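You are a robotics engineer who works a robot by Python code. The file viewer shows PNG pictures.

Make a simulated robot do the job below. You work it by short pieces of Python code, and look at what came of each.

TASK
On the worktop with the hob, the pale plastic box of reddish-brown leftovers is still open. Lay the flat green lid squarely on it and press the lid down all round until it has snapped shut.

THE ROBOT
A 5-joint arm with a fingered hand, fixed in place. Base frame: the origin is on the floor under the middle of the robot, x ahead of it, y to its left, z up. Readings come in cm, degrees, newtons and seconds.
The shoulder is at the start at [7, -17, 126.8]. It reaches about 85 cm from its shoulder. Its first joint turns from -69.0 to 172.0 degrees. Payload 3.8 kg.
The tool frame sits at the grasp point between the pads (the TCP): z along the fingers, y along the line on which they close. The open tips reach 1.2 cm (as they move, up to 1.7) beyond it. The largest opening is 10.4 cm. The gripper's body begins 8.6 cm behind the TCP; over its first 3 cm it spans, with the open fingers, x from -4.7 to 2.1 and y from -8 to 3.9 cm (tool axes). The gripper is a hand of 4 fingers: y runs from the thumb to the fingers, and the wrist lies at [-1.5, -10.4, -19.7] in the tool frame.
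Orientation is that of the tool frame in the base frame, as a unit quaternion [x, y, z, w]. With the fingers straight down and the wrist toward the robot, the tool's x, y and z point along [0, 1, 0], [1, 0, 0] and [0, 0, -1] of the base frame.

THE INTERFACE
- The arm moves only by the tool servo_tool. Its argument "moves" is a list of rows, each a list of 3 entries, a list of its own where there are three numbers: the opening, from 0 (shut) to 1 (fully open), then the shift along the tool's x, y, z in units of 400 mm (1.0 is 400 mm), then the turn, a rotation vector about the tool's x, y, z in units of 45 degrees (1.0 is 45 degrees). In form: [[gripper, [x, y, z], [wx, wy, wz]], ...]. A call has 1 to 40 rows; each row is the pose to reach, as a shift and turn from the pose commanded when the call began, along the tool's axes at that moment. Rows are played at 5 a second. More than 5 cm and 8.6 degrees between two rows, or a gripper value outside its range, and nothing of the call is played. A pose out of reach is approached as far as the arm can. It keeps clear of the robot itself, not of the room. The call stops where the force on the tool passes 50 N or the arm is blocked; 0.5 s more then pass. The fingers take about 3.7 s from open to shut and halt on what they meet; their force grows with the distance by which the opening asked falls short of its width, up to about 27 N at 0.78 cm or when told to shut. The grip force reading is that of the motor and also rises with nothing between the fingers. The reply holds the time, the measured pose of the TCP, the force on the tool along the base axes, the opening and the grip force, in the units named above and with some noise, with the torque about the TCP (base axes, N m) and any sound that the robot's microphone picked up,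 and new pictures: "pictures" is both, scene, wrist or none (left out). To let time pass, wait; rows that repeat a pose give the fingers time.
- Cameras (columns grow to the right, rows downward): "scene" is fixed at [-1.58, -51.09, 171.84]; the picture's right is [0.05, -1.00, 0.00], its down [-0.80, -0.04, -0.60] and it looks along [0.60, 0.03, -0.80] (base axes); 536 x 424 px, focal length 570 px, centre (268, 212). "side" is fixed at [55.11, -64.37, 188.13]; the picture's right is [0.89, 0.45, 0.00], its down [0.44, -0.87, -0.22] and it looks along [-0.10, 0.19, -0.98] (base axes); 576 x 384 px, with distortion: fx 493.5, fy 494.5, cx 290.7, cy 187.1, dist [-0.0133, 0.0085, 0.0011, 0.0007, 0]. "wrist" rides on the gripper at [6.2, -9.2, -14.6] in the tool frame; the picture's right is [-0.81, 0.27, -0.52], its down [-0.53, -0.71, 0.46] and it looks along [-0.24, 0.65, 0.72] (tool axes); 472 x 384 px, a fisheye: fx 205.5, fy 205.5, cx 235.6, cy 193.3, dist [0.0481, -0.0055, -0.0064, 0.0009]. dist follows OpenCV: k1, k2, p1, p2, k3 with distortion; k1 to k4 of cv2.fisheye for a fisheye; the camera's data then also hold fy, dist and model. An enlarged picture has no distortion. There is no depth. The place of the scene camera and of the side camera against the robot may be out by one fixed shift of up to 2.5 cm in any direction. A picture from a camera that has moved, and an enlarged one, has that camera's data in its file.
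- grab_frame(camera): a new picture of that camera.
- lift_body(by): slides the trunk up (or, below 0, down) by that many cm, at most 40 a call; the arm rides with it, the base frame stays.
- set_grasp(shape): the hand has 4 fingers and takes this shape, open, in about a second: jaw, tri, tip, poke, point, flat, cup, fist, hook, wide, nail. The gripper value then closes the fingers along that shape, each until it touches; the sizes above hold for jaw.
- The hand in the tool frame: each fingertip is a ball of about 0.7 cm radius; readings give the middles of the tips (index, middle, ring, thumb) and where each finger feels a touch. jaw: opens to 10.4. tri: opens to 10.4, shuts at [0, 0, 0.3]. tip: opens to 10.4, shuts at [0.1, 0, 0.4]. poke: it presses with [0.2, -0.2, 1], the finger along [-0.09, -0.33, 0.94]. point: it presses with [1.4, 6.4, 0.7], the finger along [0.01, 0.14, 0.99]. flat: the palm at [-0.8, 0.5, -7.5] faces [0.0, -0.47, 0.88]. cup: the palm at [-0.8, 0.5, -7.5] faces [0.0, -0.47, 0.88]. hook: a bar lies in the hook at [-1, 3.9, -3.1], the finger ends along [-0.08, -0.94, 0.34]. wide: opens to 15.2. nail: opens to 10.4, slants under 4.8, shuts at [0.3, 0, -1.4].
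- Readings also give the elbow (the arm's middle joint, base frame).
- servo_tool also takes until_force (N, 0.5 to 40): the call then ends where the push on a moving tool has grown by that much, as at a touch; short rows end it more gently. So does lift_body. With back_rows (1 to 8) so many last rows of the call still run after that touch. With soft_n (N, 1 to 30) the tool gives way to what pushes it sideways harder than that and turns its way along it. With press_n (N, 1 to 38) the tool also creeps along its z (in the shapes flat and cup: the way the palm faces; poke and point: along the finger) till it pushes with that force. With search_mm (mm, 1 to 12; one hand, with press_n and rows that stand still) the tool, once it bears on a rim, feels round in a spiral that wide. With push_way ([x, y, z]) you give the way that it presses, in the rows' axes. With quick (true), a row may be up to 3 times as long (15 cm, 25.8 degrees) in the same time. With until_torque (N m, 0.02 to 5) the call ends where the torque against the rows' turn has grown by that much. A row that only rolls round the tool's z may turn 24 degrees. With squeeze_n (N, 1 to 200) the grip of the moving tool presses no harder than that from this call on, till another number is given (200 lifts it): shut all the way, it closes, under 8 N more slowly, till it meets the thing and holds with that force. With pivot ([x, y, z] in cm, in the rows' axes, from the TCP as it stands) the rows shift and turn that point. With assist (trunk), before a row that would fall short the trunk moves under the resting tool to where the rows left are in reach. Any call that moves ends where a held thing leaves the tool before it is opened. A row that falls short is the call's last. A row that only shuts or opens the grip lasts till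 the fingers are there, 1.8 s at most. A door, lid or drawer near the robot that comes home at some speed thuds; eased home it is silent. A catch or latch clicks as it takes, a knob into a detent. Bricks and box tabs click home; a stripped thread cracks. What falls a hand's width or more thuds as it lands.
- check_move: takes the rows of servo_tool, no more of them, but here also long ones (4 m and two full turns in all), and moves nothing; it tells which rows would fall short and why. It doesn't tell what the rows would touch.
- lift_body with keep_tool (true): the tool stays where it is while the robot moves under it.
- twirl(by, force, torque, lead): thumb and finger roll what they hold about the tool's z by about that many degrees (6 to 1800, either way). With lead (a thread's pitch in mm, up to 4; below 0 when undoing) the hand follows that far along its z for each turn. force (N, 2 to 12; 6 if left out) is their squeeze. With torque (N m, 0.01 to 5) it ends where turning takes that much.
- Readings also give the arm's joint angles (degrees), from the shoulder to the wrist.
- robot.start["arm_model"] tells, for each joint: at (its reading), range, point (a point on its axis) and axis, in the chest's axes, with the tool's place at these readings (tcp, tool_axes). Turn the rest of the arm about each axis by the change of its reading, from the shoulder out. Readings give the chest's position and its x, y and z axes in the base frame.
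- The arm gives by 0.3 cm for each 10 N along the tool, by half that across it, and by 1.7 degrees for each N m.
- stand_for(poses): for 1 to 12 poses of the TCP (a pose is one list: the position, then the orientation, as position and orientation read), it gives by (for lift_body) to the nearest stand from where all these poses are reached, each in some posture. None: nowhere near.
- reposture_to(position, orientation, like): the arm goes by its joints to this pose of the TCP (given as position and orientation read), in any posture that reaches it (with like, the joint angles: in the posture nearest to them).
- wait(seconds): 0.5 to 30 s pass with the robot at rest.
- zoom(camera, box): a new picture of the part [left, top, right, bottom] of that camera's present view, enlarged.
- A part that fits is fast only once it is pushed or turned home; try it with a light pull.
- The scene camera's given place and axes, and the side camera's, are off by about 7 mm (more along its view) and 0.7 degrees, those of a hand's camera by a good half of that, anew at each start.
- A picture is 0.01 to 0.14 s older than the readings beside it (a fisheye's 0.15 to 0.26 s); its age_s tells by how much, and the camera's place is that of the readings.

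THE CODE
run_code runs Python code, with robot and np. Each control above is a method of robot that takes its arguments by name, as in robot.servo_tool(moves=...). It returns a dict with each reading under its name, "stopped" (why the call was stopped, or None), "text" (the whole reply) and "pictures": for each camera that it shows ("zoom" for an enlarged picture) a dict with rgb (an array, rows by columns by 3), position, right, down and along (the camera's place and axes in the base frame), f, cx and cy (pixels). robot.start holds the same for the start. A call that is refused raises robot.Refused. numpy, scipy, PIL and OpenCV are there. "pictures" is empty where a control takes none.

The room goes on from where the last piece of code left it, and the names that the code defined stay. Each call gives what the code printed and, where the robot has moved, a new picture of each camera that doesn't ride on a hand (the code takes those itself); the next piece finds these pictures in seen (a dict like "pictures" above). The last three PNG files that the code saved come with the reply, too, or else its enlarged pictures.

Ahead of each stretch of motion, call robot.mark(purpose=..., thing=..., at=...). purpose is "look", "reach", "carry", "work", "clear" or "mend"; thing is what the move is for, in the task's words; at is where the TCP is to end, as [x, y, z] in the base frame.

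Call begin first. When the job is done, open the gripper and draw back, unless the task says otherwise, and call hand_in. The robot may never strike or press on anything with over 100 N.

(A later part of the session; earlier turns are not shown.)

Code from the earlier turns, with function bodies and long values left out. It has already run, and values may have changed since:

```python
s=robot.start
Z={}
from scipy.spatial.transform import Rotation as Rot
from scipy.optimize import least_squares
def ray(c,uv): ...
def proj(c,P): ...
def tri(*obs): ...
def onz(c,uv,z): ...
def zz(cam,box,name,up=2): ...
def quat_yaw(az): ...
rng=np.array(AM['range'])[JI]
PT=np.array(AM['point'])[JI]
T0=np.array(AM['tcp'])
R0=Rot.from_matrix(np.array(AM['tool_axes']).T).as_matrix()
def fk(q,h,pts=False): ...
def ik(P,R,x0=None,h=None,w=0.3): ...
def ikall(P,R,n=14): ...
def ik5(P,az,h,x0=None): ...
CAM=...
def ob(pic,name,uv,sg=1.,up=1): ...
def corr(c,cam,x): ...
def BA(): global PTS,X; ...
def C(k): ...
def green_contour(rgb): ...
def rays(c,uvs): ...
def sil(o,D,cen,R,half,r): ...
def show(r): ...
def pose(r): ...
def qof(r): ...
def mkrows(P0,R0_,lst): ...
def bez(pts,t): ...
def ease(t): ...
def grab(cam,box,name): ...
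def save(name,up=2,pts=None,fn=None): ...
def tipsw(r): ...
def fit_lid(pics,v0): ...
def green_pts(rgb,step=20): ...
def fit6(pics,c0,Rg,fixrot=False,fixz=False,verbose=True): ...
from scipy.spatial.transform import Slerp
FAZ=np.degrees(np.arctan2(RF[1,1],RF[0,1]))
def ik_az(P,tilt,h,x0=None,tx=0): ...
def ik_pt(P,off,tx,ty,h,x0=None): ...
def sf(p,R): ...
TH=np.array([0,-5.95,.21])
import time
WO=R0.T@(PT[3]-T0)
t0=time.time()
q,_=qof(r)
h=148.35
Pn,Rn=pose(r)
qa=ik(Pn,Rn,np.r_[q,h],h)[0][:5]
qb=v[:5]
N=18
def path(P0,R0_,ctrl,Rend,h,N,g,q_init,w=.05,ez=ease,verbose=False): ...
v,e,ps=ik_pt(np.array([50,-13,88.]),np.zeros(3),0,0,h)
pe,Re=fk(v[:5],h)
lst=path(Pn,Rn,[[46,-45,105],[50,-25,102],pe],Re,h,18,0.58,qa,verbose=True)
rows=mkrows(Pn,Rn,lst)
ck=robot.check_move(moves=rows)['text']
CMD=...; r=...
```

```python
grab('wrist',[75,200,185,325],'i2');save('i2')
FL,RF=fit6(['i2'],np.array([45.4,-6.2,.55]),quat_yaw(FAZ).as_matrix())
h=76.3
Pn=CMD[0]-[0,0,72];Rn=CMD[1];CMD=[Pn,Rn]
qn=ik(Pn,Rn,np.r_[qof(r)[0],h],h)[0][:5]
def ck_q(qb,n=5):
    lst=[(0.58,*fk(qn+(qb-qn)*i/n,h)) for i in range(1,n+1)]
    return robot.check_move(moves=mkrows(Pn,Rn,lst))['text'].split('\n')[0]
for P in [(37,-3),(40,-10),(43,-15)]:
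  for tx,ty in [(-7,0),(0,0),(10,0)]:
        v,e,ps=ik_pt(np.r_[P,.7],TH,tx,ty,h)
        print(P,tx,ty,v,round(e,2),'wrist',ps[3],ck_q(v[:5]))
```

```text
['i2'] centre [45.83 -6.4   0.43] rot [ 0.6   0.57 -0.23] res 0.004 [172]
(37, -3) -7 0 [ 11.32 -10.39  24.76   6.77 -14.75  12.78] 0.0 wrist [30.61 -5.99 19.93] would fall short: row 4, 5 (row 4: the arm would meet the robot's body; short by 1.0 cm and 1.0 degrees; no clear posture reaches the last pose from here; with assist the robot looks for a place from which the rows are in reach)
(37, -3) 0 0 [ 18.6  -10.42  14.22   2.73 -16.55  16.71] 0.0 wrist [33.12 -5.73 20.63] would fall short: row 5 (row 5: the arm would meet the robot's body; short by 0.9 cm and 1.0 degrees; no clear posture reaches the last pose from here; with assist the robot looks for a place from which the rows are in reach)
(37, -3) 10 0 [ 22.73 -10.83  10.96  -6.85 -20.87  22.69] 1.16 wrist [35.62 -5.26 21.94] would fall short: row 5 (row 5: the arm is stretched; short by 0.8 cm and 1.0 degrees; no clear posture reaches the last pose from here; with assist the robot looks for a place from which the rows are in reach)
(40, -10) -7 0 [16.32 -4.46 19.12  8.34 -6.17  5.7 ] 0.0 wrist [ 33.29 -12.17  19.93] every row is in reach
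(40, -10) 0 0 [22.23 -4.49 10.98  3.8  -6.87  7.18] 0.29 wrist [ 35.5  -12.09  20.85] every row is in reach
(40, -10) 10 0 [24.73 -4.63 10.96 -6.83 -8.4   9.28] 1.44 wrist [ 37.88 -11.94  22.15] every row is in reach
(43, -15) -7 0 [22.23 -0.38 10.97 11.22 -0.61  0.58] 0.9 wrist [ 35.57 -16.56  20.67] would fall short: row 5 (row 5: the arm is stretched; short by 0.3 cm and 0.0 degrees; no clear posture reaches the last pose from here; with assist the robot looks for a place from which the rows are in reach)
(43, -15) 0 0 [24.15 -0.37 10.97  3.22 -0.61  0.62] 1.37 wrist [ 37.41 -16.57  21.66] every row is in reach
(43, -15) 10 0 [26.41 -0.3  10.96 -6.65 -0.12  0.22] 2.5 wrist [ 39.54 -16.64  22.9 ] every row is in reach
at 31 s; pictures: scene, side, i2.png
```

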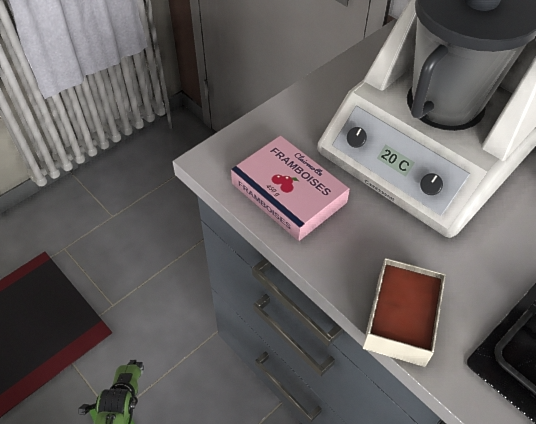

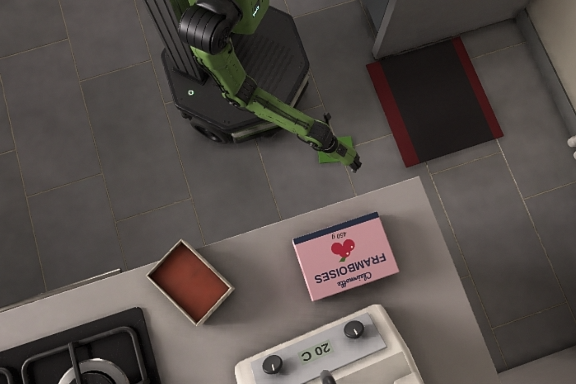

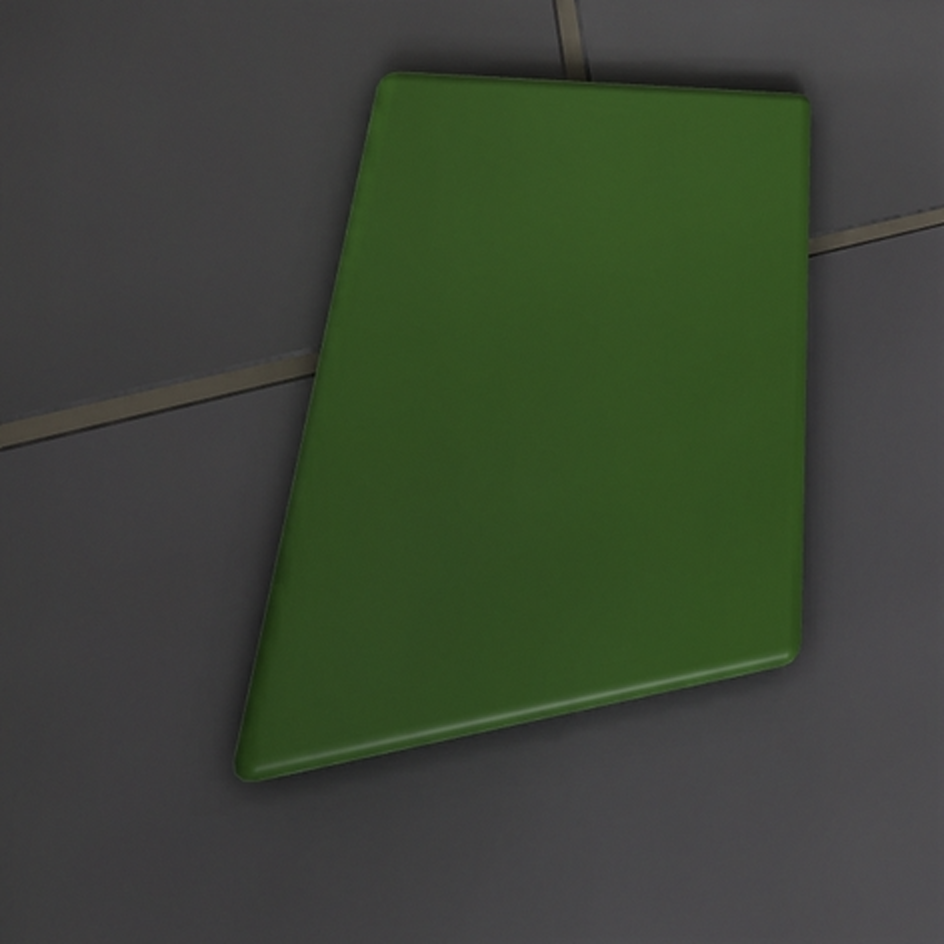

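```python
FAZ=np.degrees(np.arctan2(RF[1,1],RF[0,1]))
def ax2(az):
    a=np.radians(az);y=np.array([np.cos(a),np.sin(a)]);return np.array([-y[1],y[0]]),y
def simpush(c,az,loc,phi,cc,steps=None):
    c=np.array(c[:2],float);out=[]
    for i in range(400 if steps is None else len(steps)):
        ex,ey=ax2(az);rr=ex*loc[0]+ey*loc[1];out.append(np.r_[c+rr,c,az])
        if steps is None and az>=1.2*(c[1]+15.1)-1:break
        u=0.1*(ey*np.cos(np.radians(phi))-ex*np.sin(np.radians(phi))) if steps is None else steps[i]
        rp=np.array([-rr[1],rr[0]]);f=np.linalg.solve(np.eye(2)+np.outer(rp,rp)/cc**2,u)
        c=c+f;az+=np.degrees(rp@f/cc**2)
    return np.array(out)
for phi in(0,15,25,35):
    o=simpush(FL,FAZ,(-5.3,-5.6),phi,6.5);st=np.diff(o[:,:2],axis=0)
    print(phi,len(o),o[0],o[-1],[simpush(FL,FAZ,(-5.3,-5.6),phi,cc,st)[-1][2:] for cc in(4.6,8.6)])
for hh in (76.3,72,71):
  for P,tx,ty in [((37.7,-3.6),-9,15),((37.7,-3.6),-9,20),((37.7,-3.6),-10,25),((39,-10),-9,10),((43,-16),-8,0)]:
        v,e,ps=ik_pt(np.r_[P,.8],TH,tx,ty,hh);p,R=fk(v[:5],hh)
        print(hh,P,tx,ty,v,round(e,2),'wrist',ps[3],(np.array(s['fingertips'])@R.T+p)[:,2],ck_q(v[:5])[:110])
```

```text
0 222 [ 38.34  -4.57  45.83  -6.4  -57.17] [ 57.41 -13.17  62.13  -7.08   8.82] [array([57.83, -5.46, 42.94]), array([ 64.31,  -9.95, -18.59])]
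15 172 [ 38.34  -4.57  45.83  -6.4  -57.17] [ 50.68 -15.16  55.69  -9.29   6.11] [array([52.93, -7.76, 29.19]), array([ 57.36, -11.43, -14.7 ])]
25 155 [ 38.34  -4.57  45.83  -6.4  -57.17] [ 47.54 -15.99  52.65 -10.22   5.04] [array([50.4 , -8.8 , 24.37]), array([ 54.14, -12.1 , -13.44])]
35 145 [ 38.34  -4.57  45.83  -6.4  -57.17] [ 44.87 -16.65  50.07 -10.96   4.11] [array([48.18, -9.63, 20.8 ]), array([ 51.42, -12.65, -12.65])]
76.3 (37.7, -3.6) -9 15 [11.66 -7.34 21.13 14.74 10.59 -7.09] 0.0 wrist [29.46 -9.12 18.72] [2.64 2.16 2.16 0.81] would fall short: row 4, 5 (row 4: the arm would meet the robot's body; short by 1.3 cm and 2.0 degrees; no cl
76.3 (37.7, -3.6) -9 20 [ 14.01  -6.57  14.08  21.07  18.19 -12.57] 0.0 wrist [28.66 -9.86 18.08] [2.67 2.05 1.91 0.81] would fall short: row 4, 5 (row 4: the arm would meet the robot's body; short by 1.6 cm and 2.0 degrees; no cl
76.3 (37.7, -3.6) -10 25 [ 14.18  -6.01  11.09  26.49  24.43 -17.12] 0.34 wrist [ 27.46 -10.44  17.56] [3.17 2.42 2.15 1.12] would fall short: row 4, 5 (row 4: the arm would meet the robot's body; short by 2.1 cm and 4.0 degrees; no cl
76.3 (39, -10) -9 10 [10.71 -2.9  26.52  9.6   9.79 -7.04] 0.0 wrist [ 30.94 -13.9   19.22] [2.6  2.27 2.41 0.81] would fall short: row 5 (row 5: the arm would meet the robot's body; short by 1.9 cm and 2.0 degrees; no clear
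76.3 (43, -16) -8 0 [21.98  0.41 10.96 12.36  0.42 -0.45] 0.76 wrist [ 35.32 -17.42  20.54] [3.04 3.01 3.43 1.47] would fall short: row 5 (row 5: the arm is stretched; short by 0.4 cm and 0.0 degrees; no clear posture reache
72 (37.7, -3.6) -9 15 [-1.59 -8.56 53.37 -4.32  8.74 -7.56] 0.0 wrist [29.42 -9.05 18.72] [2.64 2.16 2.16 0.81] would fall short: row 5 (row 5: the arm would meet the robot's body; short by 3.2 cm and 5.0 degrees; no clear
72 (37.7, -3.6) -9 20 [ -2.11  -7.75  52.43  -1.19  16.38 -13.27] 0.0 wrist [28.59 -9.75 18.08] [2.67 2.05 1.91 0.81] would fall short: row 4, 5 (row 4: the arm would meet the robot's body; short by 0.7 cm and 1.0 degrees; no cl
72 (37.7, -3.6) -10 25 [ -2.69  -7.08  50.62   4.1   23.12 -18.15] 0.0 wrist [ 27.38 -10.28  17.18] [2.9  2.14 1.86 0.81] would fall short: row 4, 5 (row 4: the arm would meet the robot's body; short by 1.4 cm and 3.0 degrees; no cl
72 (39, -10) -9 10 [-0.5  -3.36 54.91 -7.59  9.1  -7.13] 0.0 wrist [ 30.93 -13.89  19.22] [2.6  2.27 2.41 0.81] would fall short: row 5 (row 5: the arm would meet the robot's body; short by 0.9 cm and 1.0 degrees; no clear
72 (43, -16) -8 0 [ 7.63  0.48 46.92 -9.57  0.66 -0.54] 0.0 wrist [ 35.76 -17.43  19.91] [2.31 2.27 2.7  0.8 ] every row is in reach
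71 (37.7, -3.6) -9 15 [-3.21 -8.84 57.81 -7.15  8.37 -7.57] 0.0 wrist [29.41 -9.05 18.72] [2.64 2.16 2.16 0.81] would fall short: row 5 (row 5: the arm would meet the robot's body; short by 2.6 cm and 4.0 degrees; no clear
71 (37.7, -3.6) -9 20 [ -3.81  -8.01  56.99  -4.07  16.06 -13.3 ] 0.0 wrist [28.58 -9.74 18.08] [2.67 2.05 1.91 0.81] would fall short: row 4, 5 (row 4: the arm would meet the robot's body; short by 0.3 cm and 1.0 degrees; no cl
71 (37.7, -3.6) -10 25 [ -4.53  -7.33  55.41   1.13  22.83 -18.22] 0.0 wrist [ 27.37 -10.27  17.18] [2.9  2.14 1.86 0.81] would fall short: row 4, 5 (row 4: the arm would meet the robot's body; short by 1.0 cm and 3.0 degrees; no cl
71 (39, -10) -9 10 [ -2.01  -3.46  59.19 -10.37   8.95  -7.13] 0.0 wrist [ 30.93 -13.89  19.22] [2.6  2.27 2.41 0.81] would fall short: row 5 (row 5: the arm would meet the robot's body; short by 0.4 cm and 1.0 degrees; the last
71 (43, -16) -8 0 [  5.9    0.49  51.83 -12.74   0.69  -0.54] 0.0 wrist [ 35.76 -17.43  19.91] [2.31 2.27 2.7  0.8 ] every row is in reach
at 31 s; pictures: scene, side
```

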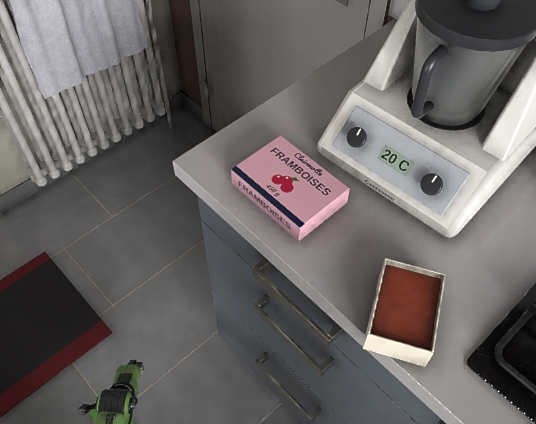

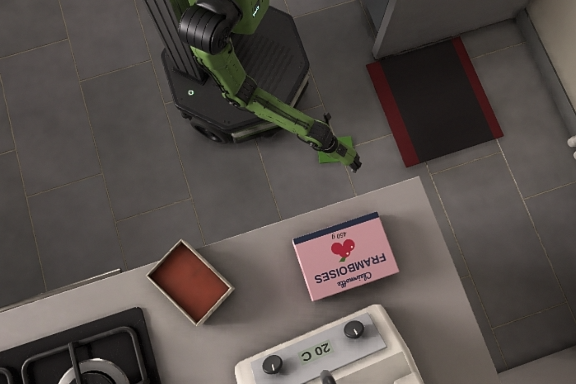

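```python
PK=np.array([0.26,0.03,0.34])
def ik_pr(P,off,tx,roll,h,x0=None):
    # position of a tool point, lean of the tool's y below the horizon, and the wrist roll
    def f(q):
        p,r=fk(q,h)
        return np.r_[p+r@off-P,.1*(np.degrees(np.arcsin(-r[2,1]))-tx),.1*(q[4]-roll)]
    o=least_squares(f,[10,-5,50,-30,0] if x0 is None else x0,bounds=(rng[:,0],rng[:,1]))
    return o.x,np.linalg.norm(o.fun),fk(o.x,h,True)[2]
for hh in (76.3,71):
  for P,tx,ro in [((37.7,-3.6),15,0),((37.7,-3.6),20,0),((37.7,-3.6),20,15),((37.7,-3.6),25,15),((37.7,-3.6),25,30),((39,-10),12,0),((39,-10),8,0),((43,-16),0,0)]:
        q,e,ps=ik_pr(np.r_[P,.8],PK,tx,ro,hh);p,R=fk(q,hh)
        print(hh,P,tx,ro,q,round(e,2),'wrist',ps[3],'finger',R@[-.09,-.33,.94],ck_q(q)[:110])
```

```text
76.3 (37.7, -3.6) 15 0 [  6.77  -8.39  41.31 -26.32   0.  ] 0.0 wrist [32.92 -8.62 22.41] finger [-0.56  0.02 -0.83] would fall short: row 5 (row 5: the arm would meet the robot's body; short by 1.9 cm and 1.0 degrees; no clear
76.3 (37.7, -3.6) 20 0 [ 10.66  -8.26  36.89 -30.87   0.  ] 0.0 wrist [34.93 -8.58 22.77] finger [-0.63  0.   -0.77] every row is in reach
76.3 (37.7, -3.6) 20 15 [  7.89  -7.71  39.92 -28.86  15.  ] 0.0 wrist [33.47 -9.25 22.37] finger [-0.6   0.22 -0.77] would fall short: row 5 (row 5: the arm would meet the robot's body; short by 1.0 cm and 1.0 degrees; no clear
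76.3 (37.7, -3.6) 25 15 [ 12.21  -7.58  34.58 -33.03  15.  ] 0.0 wrist [35.53 -9.19 22.69] finger [-0.67  0.2  -0.71] every row is in reach
76.3 (37.7, -3.6) 25 30 [  8.26  -7.18  39.25 -30.78  30.  ] 0.0 wrist [33.58 -9.75 22.26] finger [-0.58  0.42 -0.7 ] would fall short: row 5 (row 5: the arm would meet the robot's body; short by 0.7 cm and 1.0 degrees; no clear
76.3 (39, -10) 12 0 [  5.52  -3.81  44.47 -25.04   0.  ] 0.0 wrist [ 32.95 -13.23  22.44] finger [-0.52 -0.04 -0.85] every row is in reach
76.3 (39, -10) 8 0 [  3.43  -3.86  45.76 -20.22   0.  ] 0.0 wrist [ 31.43 -13.21  21.96] finger [-0.46 -0.03 -0.89] would fall short: row 5 (row 5: the arm would meet the robot's body; short by 2.0 cm and 1.0 degrees; no clear
76.3 (43, -16) 0 0 [ 8.23  0.56 36.36 -7.6  -0.  ] 0.0 wrist [ 32.52 -17.55  20.87] finger [-0.33 -0.1  -0.94] every row is in reach
71 (37.7, -3.6) 15 0 [ -1.89  -9.51  65.3  -41.61   0.  ] 0.0 wrist [32.82 -8.96 22.31] finger [-0.56  0.05 -0.82] every row is in reach
71 (37.7, -3.6) 20 0 [  1.35  -9.28  62.58 -47.23  -0.  ] 0.0 wrist [34.84 -8.96 22.67] finger [-0.64  0.03 -0.77] every row is in reach
71 (37.7, -3.6) 20 15 [ -1.12  -8.73  64.55 -44.21  15.  ] 0.0 wrist [33.28 -9.56 22.25] finger [-0.6   0.25 -0.76] every row is in reach
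71 (37.7, -3.6) 25 15 [  2.26  -8.52  61.52 -49.76  15.  ] 0.0 wrist [35.34 -9.56 22.57] finger [-0.67  0.23 -0.71] every row is in reach
71 (37.7, -3.6) 25 30 [ -1.02  -8.14  64.3  -46.04  30.  ] 0.0 wrist [ 33.29 -10.04  22.11] finger [-0.56  0.44 -0.7 ] every row is in reach
71 (39, -10) 12 0 [ -2.36  -4.33  67.29 -39.96   0.  ] 0.0 wrist [ 32.92 -13.38  22.41] finger [-0.52 -0.02 -0.85] every row is in reach
71 (39, -10) 8 0 [ -4.46  -4.41  68.33 -34.88   0.  ] 0.0 wrist [ 31.4  -13.34  21.93] finger [-0.46 -0.02 -0.89] every row is in reach
71 (43, -16) 0 0 [ -1.48   0.65  63.   -24.52  -0.  ] 0.0 wrist [ 32.52 -17.53  20.87] finger [-0.33 -0.1  -0.94] every row is in reach
at 31 s; pictures: scene, side
```

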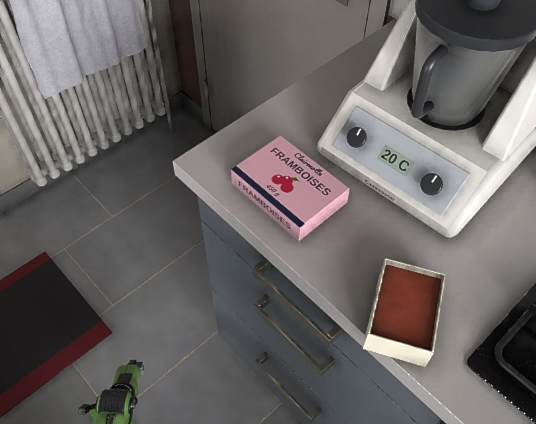

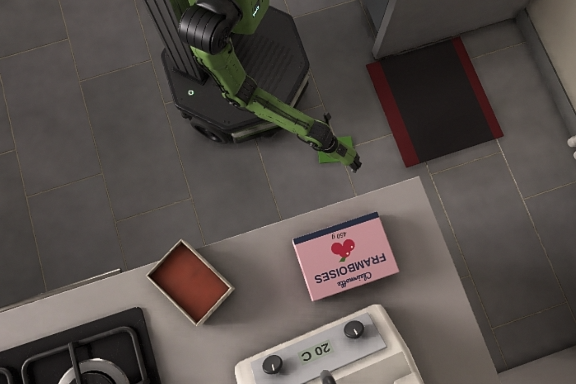

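```python
robot.mark(purpose='mend',thing='flat green lid',at=[37.6,-3.4,1.2])
r=robot.set_grasp(shape='poke');show(r)
PK=np.array(r['fingertips'][0]) if r['fingertips'][0][2]>0 else PK
for tx,ro in[(18,-10),(20,-10),(20,-5),(20,0),(22,0),(24,5)]:
    qb,e,ps=ik_pr(np.array([37.7,-3.4,.85]),PK,tx,ro,h);t=ck_q(qb);print(tx,ro,t[:100])
    if t.startswith('every'):break
pe,Re=fk(qb,h)
lst=path(Pn,Rn,[pe+[2,-1,12],pe+[0,0,5],pe],Re,h,14,1.0,qn)
rows=mkrows(Pn,Rn,lst)
ck=robot.check_move(moves=rows)['text'];print(ck)
```

```text
{'stopped': None, 'time_s': 32.3, 'position': [50.22, -13.05, 15.81], 'orientation': [0.685, 0.728, -0.003, -0.002], 'force': [-1.2, -0.3, 0.2], 'torque': [0.03, -0.03, -0.01], 'opening': 0.0, 'gripper_force': 0.1, 'shape': 'poke', 'fingertips': [[0.22, 0.51, 0.33], [-0.91, -0.42, -4.13], [-2.46, -0.71, -5.35], [1.18, -0.05, -3.66]], 'joint angles': [3.9, -2.4, 0.0, 77.8, 0.0, -45.2, -4.1], 'elbow': [12.5, -15.69, 42.73], 'trunk travel left (down, up)': [-21.5, 72.5], 'chest position': [-0.04, 0.05, 76.07]}
18 -10 every row is in reach
would fall short: row 12, 13, 14 (row 12: the arm would meet the robot's body; short by 0.4 cm and 0.0 degrees; no clear posture reaches the last pose from here; with assist the robot looks for a place from which the rows are in reach)
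fingertips at the last pose, as now bent (base frame): [[37.8, -3.5, 0.6], [38.5, -4.9, 5.1], [38.9, -6.6, 6.1], [38.3, -2.7, 4.7]]
at 32 s; pictures: scene, side
```

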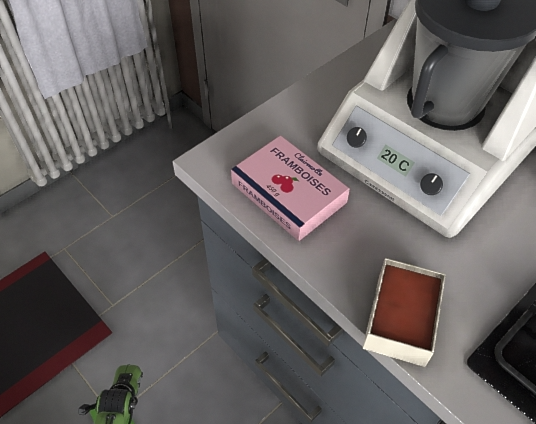

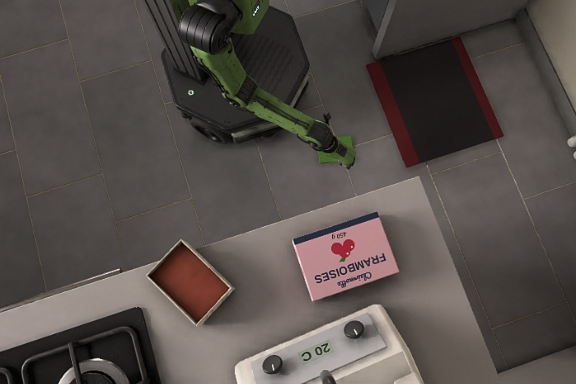

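```python
Pn,Rn=pose(r);Rn=Rot.from_matrix(Rn).as_matrix();h=76.1
for tx,ro in[(20,-5),(21,0),(23,0),(25,5)]:
    qb,e,ps=ik_pr(np.array([37.7,-3.4,1.0]),PK,tx,ro,h)
    pe,Re=fk(qb,h)
    lst=path(Pn,Rn,[pe+[3,-2,12],pe+[0,0,5],pe],Re,h,14,1.0,qn)
    rows=mkrows(Pn,Rn,lst)
    ck=robot.check_move(moves=rows)['text'];print(tx,ro,ck)
    if ck.startswith('every'):break
if ck.startswith('every'):
    r=robot.servo_tool(moves=rows[:-2]);show(r)
    r=robot.servo_tool(moves=mkrows(*lst[-3][1:],lst[-2:]),until_force=3);show(r);CMD=list(lst[-1][1:])
    print(tipsw(r))
    Z['j1']=robot.grab_frame(camera='wrist')['pictures']['wrist'];CAM['j1']='wrist';save('j1')
    grab('side',[265,95,385,175],'j2');save('j2')
```

```text
20 -5 would fall short: row 14 (row 14: the arm would meet the robot's body; short by 0.4 cm and 0.0 degrees; no clear posture reaches the last pose from here; with assist the robot looks for a place from which the rows are in reach)
fingertips at the last pose, as now bent (base frame): [[37.6, -3.4, 0.9], [38.4, -5.0, 5.3], [38.7, -6.7, 6.3], [38.4, -2.8, 5.0]]
21 0 would fall short: row 14 (row 14: the arm would meet the robot's body; short by 0.3 cm and 0.0 degrees; no clear posture reaches the last pose from here; with assist the robot looks for a place from which the rows are in reach)
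fingertips at the last pose, as now bent (base frame): [[37.6, -3.4, 0.9], [38.4, -5.1, 5.3], [38.5, -6.9, 6.2], [38.5, -3.0, 5.0]]
23 0 every row is in reach
fingertips at the last pose, as now bent (base frame): [[37.6, -3.4, 0.9], [38.5, -5.1, 5.3], [38.6, -6.9, 6.2], [38.6, -3.0, 5.0]]
{'stopped': None, 'time_s': 35.2, 'position': [37.31, -3.68, 2.95], 'orientation': [0.674, 0.717, -0.07, -0.167], 'force': [0.2, -0.6, 0.0], 'torque': [-0.03, 0.04, 0.02], 'opening': 0.0, 'gripper_force': 0.0, 'shape': 'poke', 'fingertips': [[0.29, 0.0, 0.34], [-0.92, -0.44, -4.67], [-2.54, -0.66, -5.52], [0.6, -0.26, -4.14]], 'joint angles': [4.9, -8.8, 0.0, 50.0, 0.0, -37.5, -1.4], 'elbow': [12.41, -11.7, 43.0], "joints allow a turn about the tool's z of": [0.0, 0.0], 'trunk travel left (down, up)': [-21.5, 72.5], 'chest position': [-0.04, 0.05, 76.08]}
{'stopped': None, 'time_s': 36.2, 'position': [37.38, -3.78, 1.42], 'orientation': [0.676, 0.711, -0.078, -0.176], 'force': [-0.5, 0.6, 0.0], 'torque': [-0.01, 0.0, 0.04], 'opening': 0.0, 'gripper_force': 0.1, 'shape': 'poke', 'fingertips': [[0.29, 0.0, 0.34], [-0.92, -0.44, -4.67], [-2.54, -0.66, -5.52], [0.6, -0.26, -4.14]], 'joint angles': [8.5, -8.6, 0.0, 41.3, 0.0, -33.5, -0.1], 'elbow': [15.15, -11.93, 43.2], "joints allow a turn about the tool's z of": [0.0, 0.0], 'trunk travel left (down, up)': [-21.5, 72.5], 'chest position': [-0.03, 0.05, 76.07]}
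[[37.25 -3.45  1.15]
 [38.65 -5.32  5.76]
 [38.79 -7.04  6.39]
 [38.6  -3.73  5.43]]
at 36 s; pictures: scene, side, j1.png, j2.png
```

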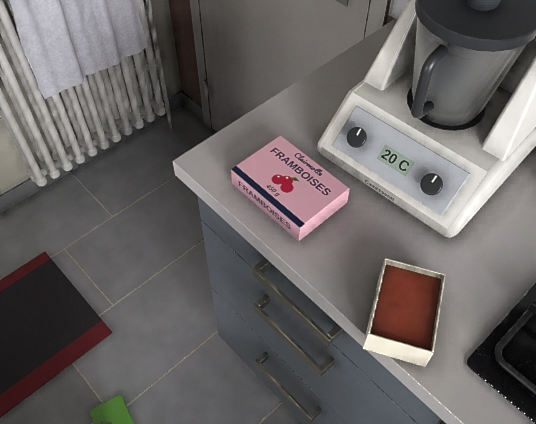

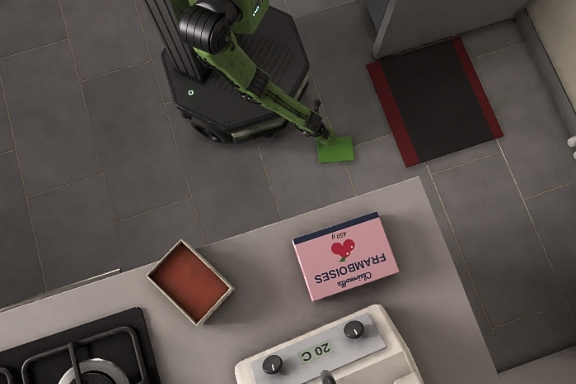

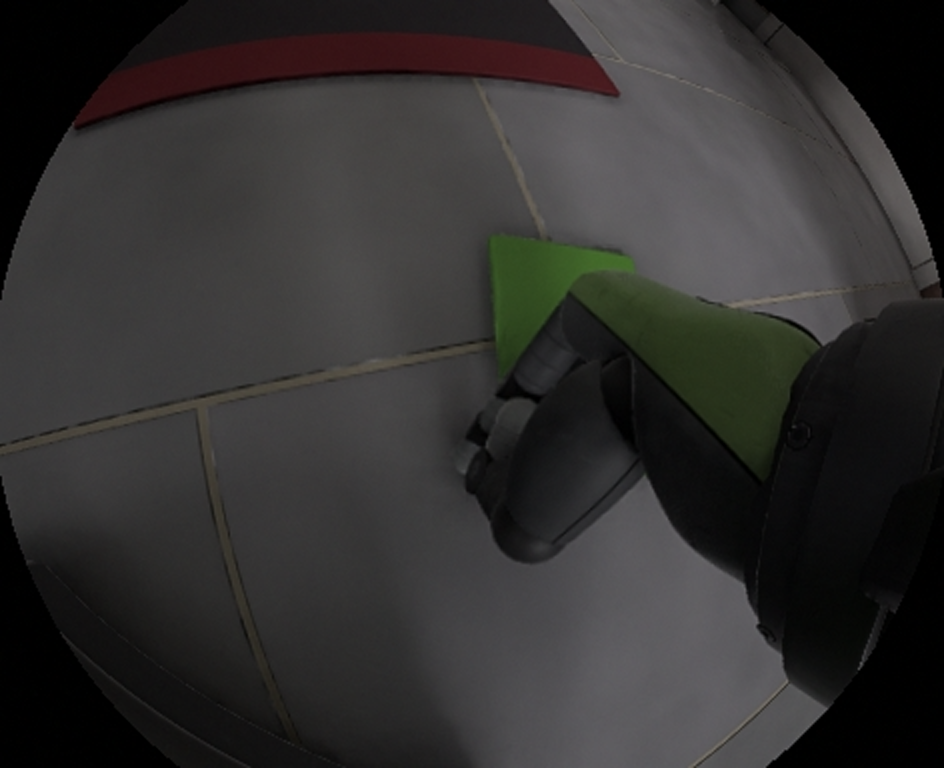

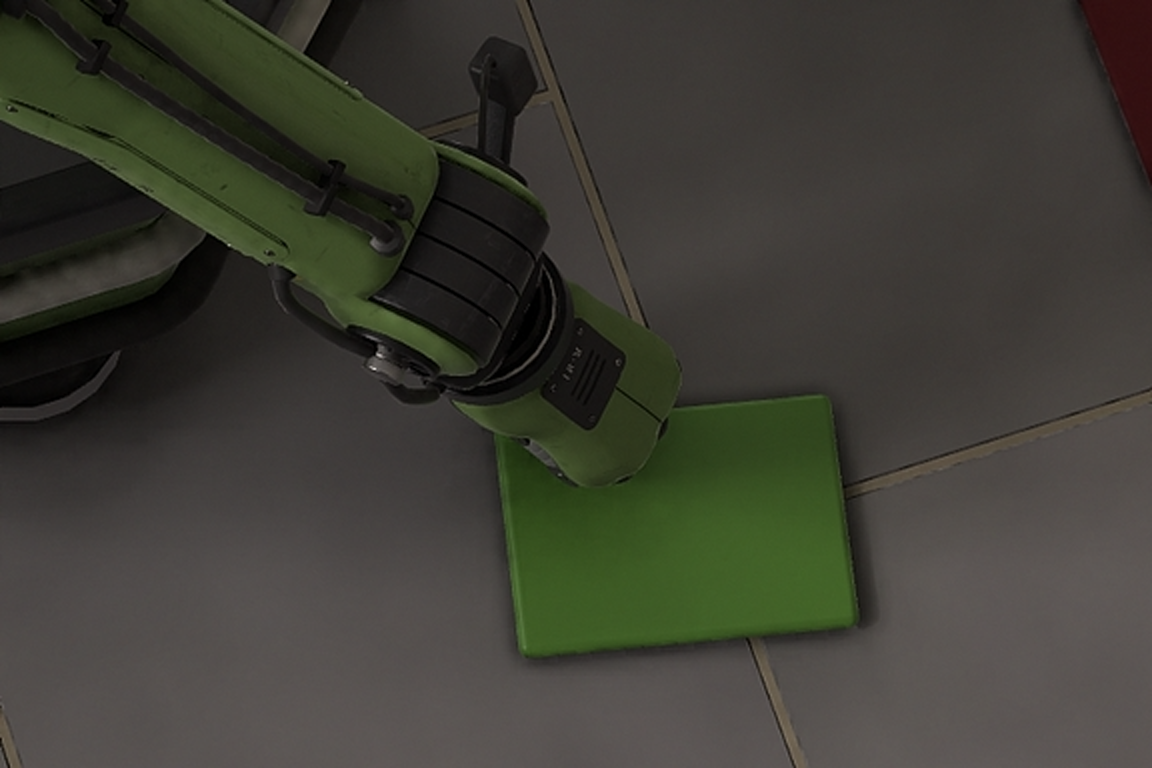

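```python
PK=np.array([0.29,0,0.34])
o=simpush(FL,FAZ,(-5.3,-5.7),30,6.5)
pts=[o[i,:2] for i in range(0,81,10)]
def pushrows(pts,txs,z=0.82):
    lst=[];qq=qof(r)[0]
    for P,tx in zip(pts,txs):
        qq,e,ps=ik_pr(np.r_[P,z],PK,tx,0,h,qq);lst.append((1.0,*fk(qq,h)))
    return lst
for txs in [np.linspace(21,8,9),np.linspace(22,11,9),np.linspace(23,15,9)]:
    lst=pushrows(pts,txs);rows=mkrows(*CMD,lst)
    ck=robot.check_move(moves=rows)['text'];print(ck)
    if ck.startswith('every'):break
print(o[80])
if ck.startswith('every'):
    robot.mark(purpose='mend',thing='flat green lid',at=list(map(float,lst[-1][1])))
    r=robot.servo_tool(moves=rows,until_force=10);show(r);CMD=list(lst[-1][1:]) if not r['stopped'] else list(pose(r))
    print(tipsw(r)[0])
    Z['j1']=robot.grab_frame(camera='wrist')['pictures']['wrist'];CAM['j1']='wrist';save('j1')
    grab('side',[275,115,395,195],'j2');save('j2')
```

```text
every row is in reach
fingertips at the last pose, as now bent (base frame): [[40.9, -12.0, 0.8], [41.2, -13.3, 5.7], [41.0, -14.9, 6.5], [41.2, -11.8, 5.2]]
[ 40.9  -11.93  48.26  -9.41 -24.01]
{'stopped': None, 'time_s': 40.5, 'position': [40.94, -12.16, 1.06], 'orientation': [0.702, 0.709, -0.034, -0.063], 'force': [0.1, 0.7, 2.2], 'torque': [0.03, 0.0, -0.01], 'opening': 0.0, 'gripper_force': 0.1, 'shape': 'poke', 'fingertips': [[0.29, 0.0, 0.34], [-0.92, -0.44, -4.67], [-2.54, -0.66, -5.52], [0.6, -0.26, -4.14]], 'touch': [[0.5, 0.3, 0.99], None, None, None], 'joint angles': [6.8, -2.4, 0.0, 41.9, 0.0, -19.6, -0.1], 'elbow': [13.73, -15.34, 43.09], "joints allow a turn about the tool's z of": [0.0, 0.0], 'trunk travel left (down, up)': [-21.5, 72.5], 'chest position': [-0.05, 0.05, 76.07]}
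[ 40.89 -11.86   0.74]
at 41 s; pictures: scene, side, j1.png, j2.png
```

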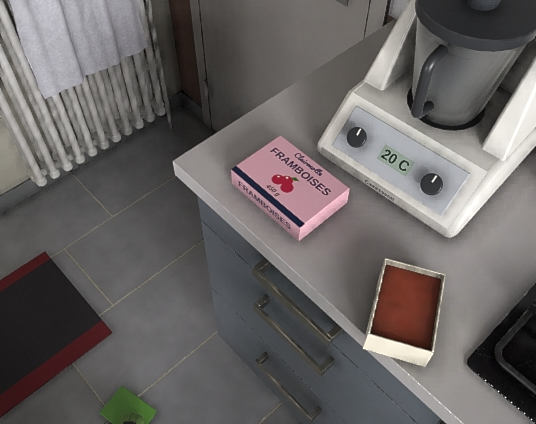

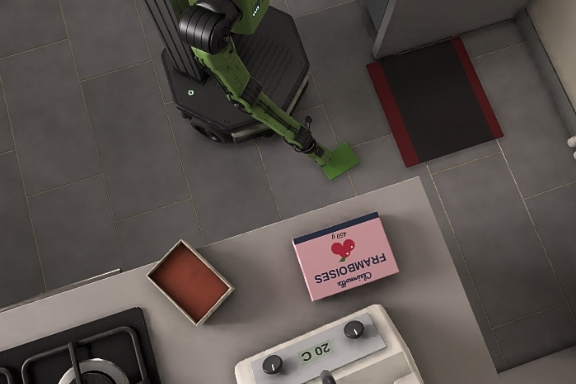

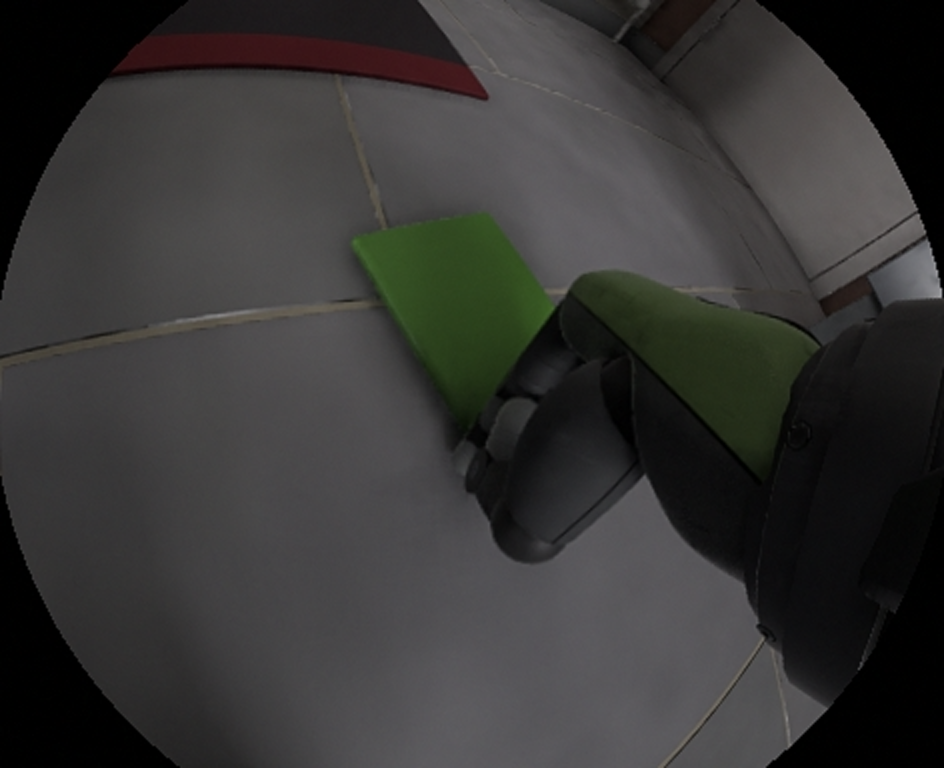

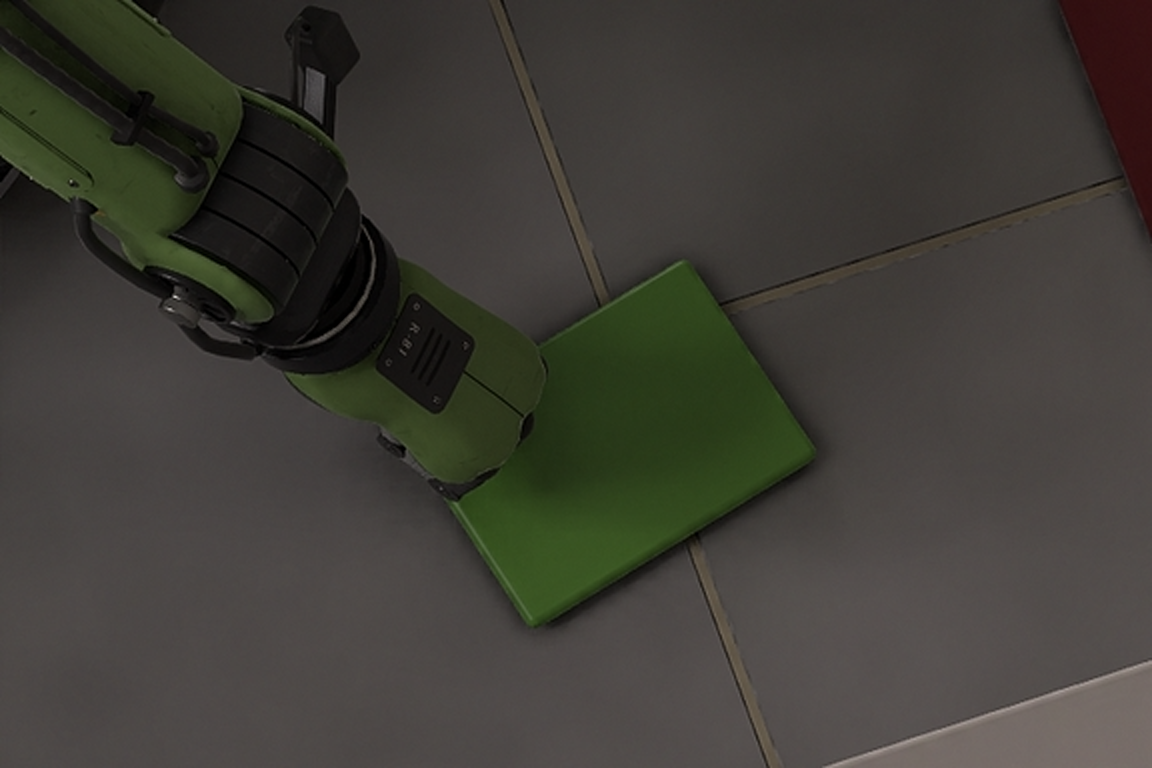

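```python
grab('wrist',[160,90,300,240],'j3')
def azof(R):return np.degrees(np.arctan2(R[1,1],R[0,1]))
c,R=fit6(['j2'],np.array([48.6,-9.8,.43]),quat_yaw(-30).as_matrix(),True,True);print(azof(R))
FL,RF=fit6(['j3'],np.array([48.9,-10.1,.43]),R,True,True);FAZ=azof(RF);print(FAZ)
loc=(tipsw(r)[0]-FL)@RF;print(loc)
for phi in(15,25,30):
    o=simpush(FL,FAZ,loc[:2],phi,7.3);print(phi,len(o),o[0],o[-1])
```

```text
['j2'] centre [48.51 -9.71  0.43] rot [0.  0.  1.1] res 0.008 [65]
-31.10376776289072
['j3'] centre [ 49.08 -10.12   0.43] rot [-0.55 -0.01  0.44] res 0.012 [108]
-31.541268026254986
[-5.76 -6.07 -0.36]
15 109 [ 40.89 -11.86  49.08 -10.12 -31.54] [ 50.22 -16.97  55.84 -10.77   4.27]
25 97 [ 40.89 -11.86  49.08 -10.12 -31.54] [ 48.22 -17.85  53.95 -11.76   3.19]
30 93 [ 40.89 -11.86  49.08 -10.12 -31.54] [ 47.36 -18.21  53.14 -12.17   2.76]
at 41 s; pictures: 249_zoom.png
```

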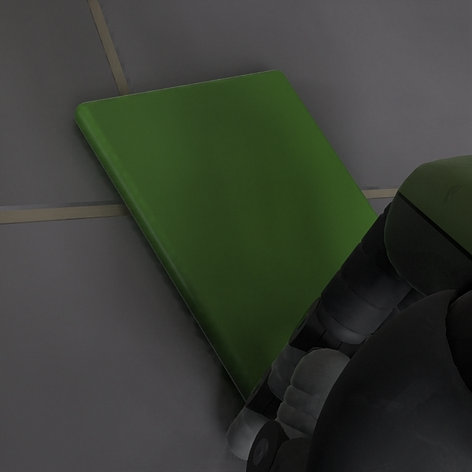

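```python
o=simpush(FL,FAZ,loc[:2],22,7.3);print(len(o),o[-1])
lst=pushrows([o[i,:2] for i in range(10,51,10)],np.linspace(7,1,5),z=.92);rows=mkrows(*CMD,lst)
ck=robot.check_move(moves=rows)['text'];print(ck)
if ck.startswith('every'):
    robot.mark(purpose='mend',thing='flat green lid',at=[float(o[-1,0]),float(o[-1,1]),1.2])
    r=robot.servo_tool(moves=rows,until_force=10);show(r)
    r=robot.lift_body(by=-3.6,keep_tool=True);show(r)
    print(tipsw(r)[0])
    grab('wrist',[130,90,300,250],'j3')
    FL,RF=fit6(['j3'],np.r_[o[50,2:4],.43],quat_yaw(o[50,4]).as_matrix(),True,True);FAZ=azof(RF);print(FAZ,o[50])
    loc=(tipsw(r)[0]-FL)@RF;print(loc)
```

```text
100 [ 48.77 -17.61  54.48 -11.49   3.49]
every row is in reach
fingertips at the last pose, as now bent (base frame): [[44.4, -15.4, 0.9], [44.1, -16.5, 5.9], [43.8, -18.1, 6.7], [44.2, -15.0, 5.3]]
{'stopped': None, 'time_s': 43.0, 'position': [44.44, -15.57, 1.25], 'orientation': [0.709, 0.705, -0.004, -0.006], 'force': [0.2, 0.3, -0.4], 'torque': [-0.02, 0.03, 0.0], 'opening': 0.0, 'gripper_force': 0.1, 'shape': 'poke', 'fingertips': [[0.29, 0.0, 0.34], [-0.92, -0.44, -4.67], [-2.54, -0.66, -5.52], [0.6, -0.26, -4.14]], 'joint angles': [11.5, 0.1, 0.0, 32.4, 0.0, -7.7, 0.4], 'elbow': [16.63, -16.95, 43.47], "joints allow a turn about the tool's z of": [0.0, 0.0], 'trunk travel left (down, up)': [-21.5, 72.5], 'chest position': [-0.04, 0.05, 76.07]}
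{'stopped': None, 'time_s': 44.2, 'position': [44.46, -15.58, 1.26], 'orientation': [0.709, 0.705, -0.004, -0.006], 'force': [0.2, -0.4, 0.0], 'torque': [0.01, 0.03, -0.03], 'opening': 0.0, 'gripper_force': 0.1, 'shape': 'poke', 'fingertips': [[0.23, 0.04, 0.29], [-0.92, -0.44, -4.67], [-2.54, -0.66, -5.52], [0.6, -0.26, -4.14]], 'joint angles': [5.3, 0.1, 0.0, 48.5, 0.0, -17.7, 0.4], 'elbow': [13.2, -16.91, 39.94], 'out of reach, approached as far as the arm can': 'row 1', 'trunk travel left (down, up)': [-18.9, 75.1], 'chest position': [0.05, -0.02, 73.55]}
[ 44.5  -15.35   0.97]
['j3'] centre [ 51.76 -11.27   0.43] rot [-0.33 -0.01  0.65] res 0.008 [109]
-14.494521719652509 [ 44.43 -15.37  51.7  -11.23 -13.85]
[-5.77 -6.01 -0.57]
at 44 s; pictures: scene, side, 253_zoom.png
```

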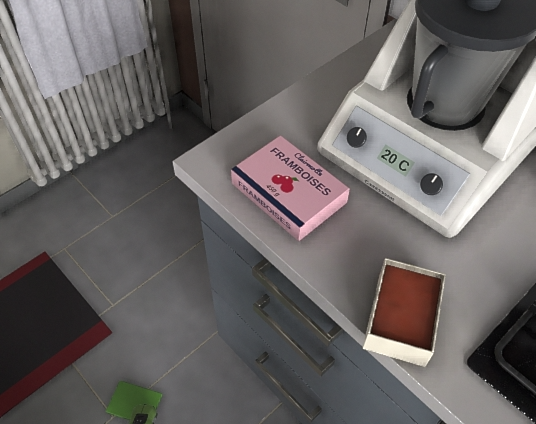

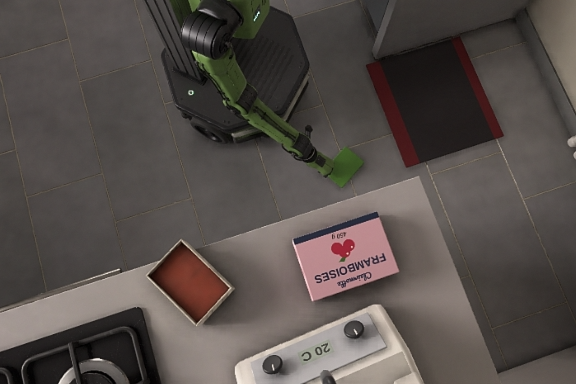

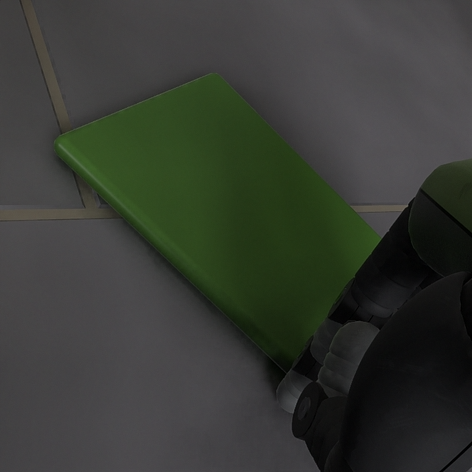

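```python
h=73.6;CMD=list(pose(r))
o=simpush(FL,FAZ,loc[:2],24,7.4);print(len(o),o[-1])
idx=np.linspace(0,len(o)-1,7).astype(int)[1:]
lst=pushrows([o[i,:2] for i in idx],np.linspace(0.5,-2,6),z=.92)
v,e,ps=ik_pt(np.r_[o[-1,2],o[-1,3]+0.2,5.3],np.zeros(3),-1,1,h);pe,Re=fk(v[:5],h);print(v,e)
qq=ik(*lst[-1][1:],np.r_[qof(r)[0],h],h)[0][:5];print(qq)
lst+=path(*lst[-1][1:],[lst[-1][1]+[-1.2,0,2],lst[-1][1]+[-0.5,0.5,5],pe],Re,h,7,1.0,qq)
rows=mkrows(*CMD,lst)
ck=robot.check_move(moves=rows)['text'];print(ck)
if ck.startswith('every'):
    robot.mark(purpose='mend',thing='flat green lid',at=list(map(float,pe)))
    r=robot.servo_tool(moves=rows);show(r);CMD=list(lst[-1][1:])
    r=robot.set_grasp(shape='tri');show(r)
    grab('wrist',[110,150,310,340],'j3');save('j3')
    FL,RF=fit6(['j3'],np.r_[o[-1,2:4],.43],quat_yaw(o[-1,4]).as_matrix());FAZ=azof(RF);print(FAZ)
    print((tipsw(r)-FL)@RF)
```

```text
51 [ 48.83 -17.82  54.49 -11.71   3.31]
[ 21.29  -2.92  34.67 -18.06  -2.8    3.26] 1.3535601362972058e-11
[14.41  1.87 34.53 -9.96  0.  ]
every row is in reach
fingertips at the last pose, as now bent (base frame): [[54.5, -11.3, 4.9], [53.9, -12.5, 9.9], [53.7, -14.1, 10.7], [53.9, -11.0, 9.3]]
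{'stopped': None, 'time_s': 47.2, 'position': [54.46, -11.41, 5.19], 'orientation': [0.685, 0.728, 0.015, 0.006], 'force': [-0.9, 0.1, 0.0], 'torque': [0.0, 0.03, 0.02], 'opening': 0.0, 'gripper_force': 0.1, 'shape': 'poke', 'fingertips': [[0.23, 0.04, 0.29], [-0.92, -0.44, -4.67], [-2.54, -0.66, -5.52], [0.6, -0.26, -4.14]], 'joint angles': [21.1, -3.0, 0.0, 33.9, 0.0, -16.3, -3.2], 'elbow': [21.99, -15.05, 43.36], "joints allow a turn about the tool's z of": [0.0, 0.0], 'trunk travel left (down, up)': [-18.9, 75.1], 'chest position': [0.04, -0.02, 73.55]}
{'stopped': None, 'time_s': 48.1, 'position': [54.43, -11.39, 5.18], 'orientation': [0.684, 0.729, 0.016, 0.006], 'force': [-0.4, -0.4, 0.1], 'torque': [0.01, 0.0, -0.03], 'opening': 9.4, 'gripper_force': 0.0, 'shape': 'tri', 'fingertips': [[0.76, 5.61, 0.42], [-0.95, 5.2, 0.47], [-2.54, -0.66, -5.52], [-0.04, -5.57, 0.37]], 'joint angles': [21.0, -3.0, 0.0, 34.0, 0.0, -16.3, -3.2], 'elbow': [21.76, -14.98, 43.29], 'trunk travel left (down, up)': [-18.9, 75.1], 'chest position': [0.05, -0.02, 73.55]}
['j3'] centre [ 54.49 -11.79   0.55] rot [0.23 0.09 1.58] res 0.004 [104]
1.7297119781180383
[[  1.36   5.53  -4.42]
 [ -0.37   5.18  -4.34]
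 [ -2.23  -0.83 -10.1 ]
 [  0.18  -5.62  -4.06]]
at 48 s; pictures: scene, side, j3.png
```

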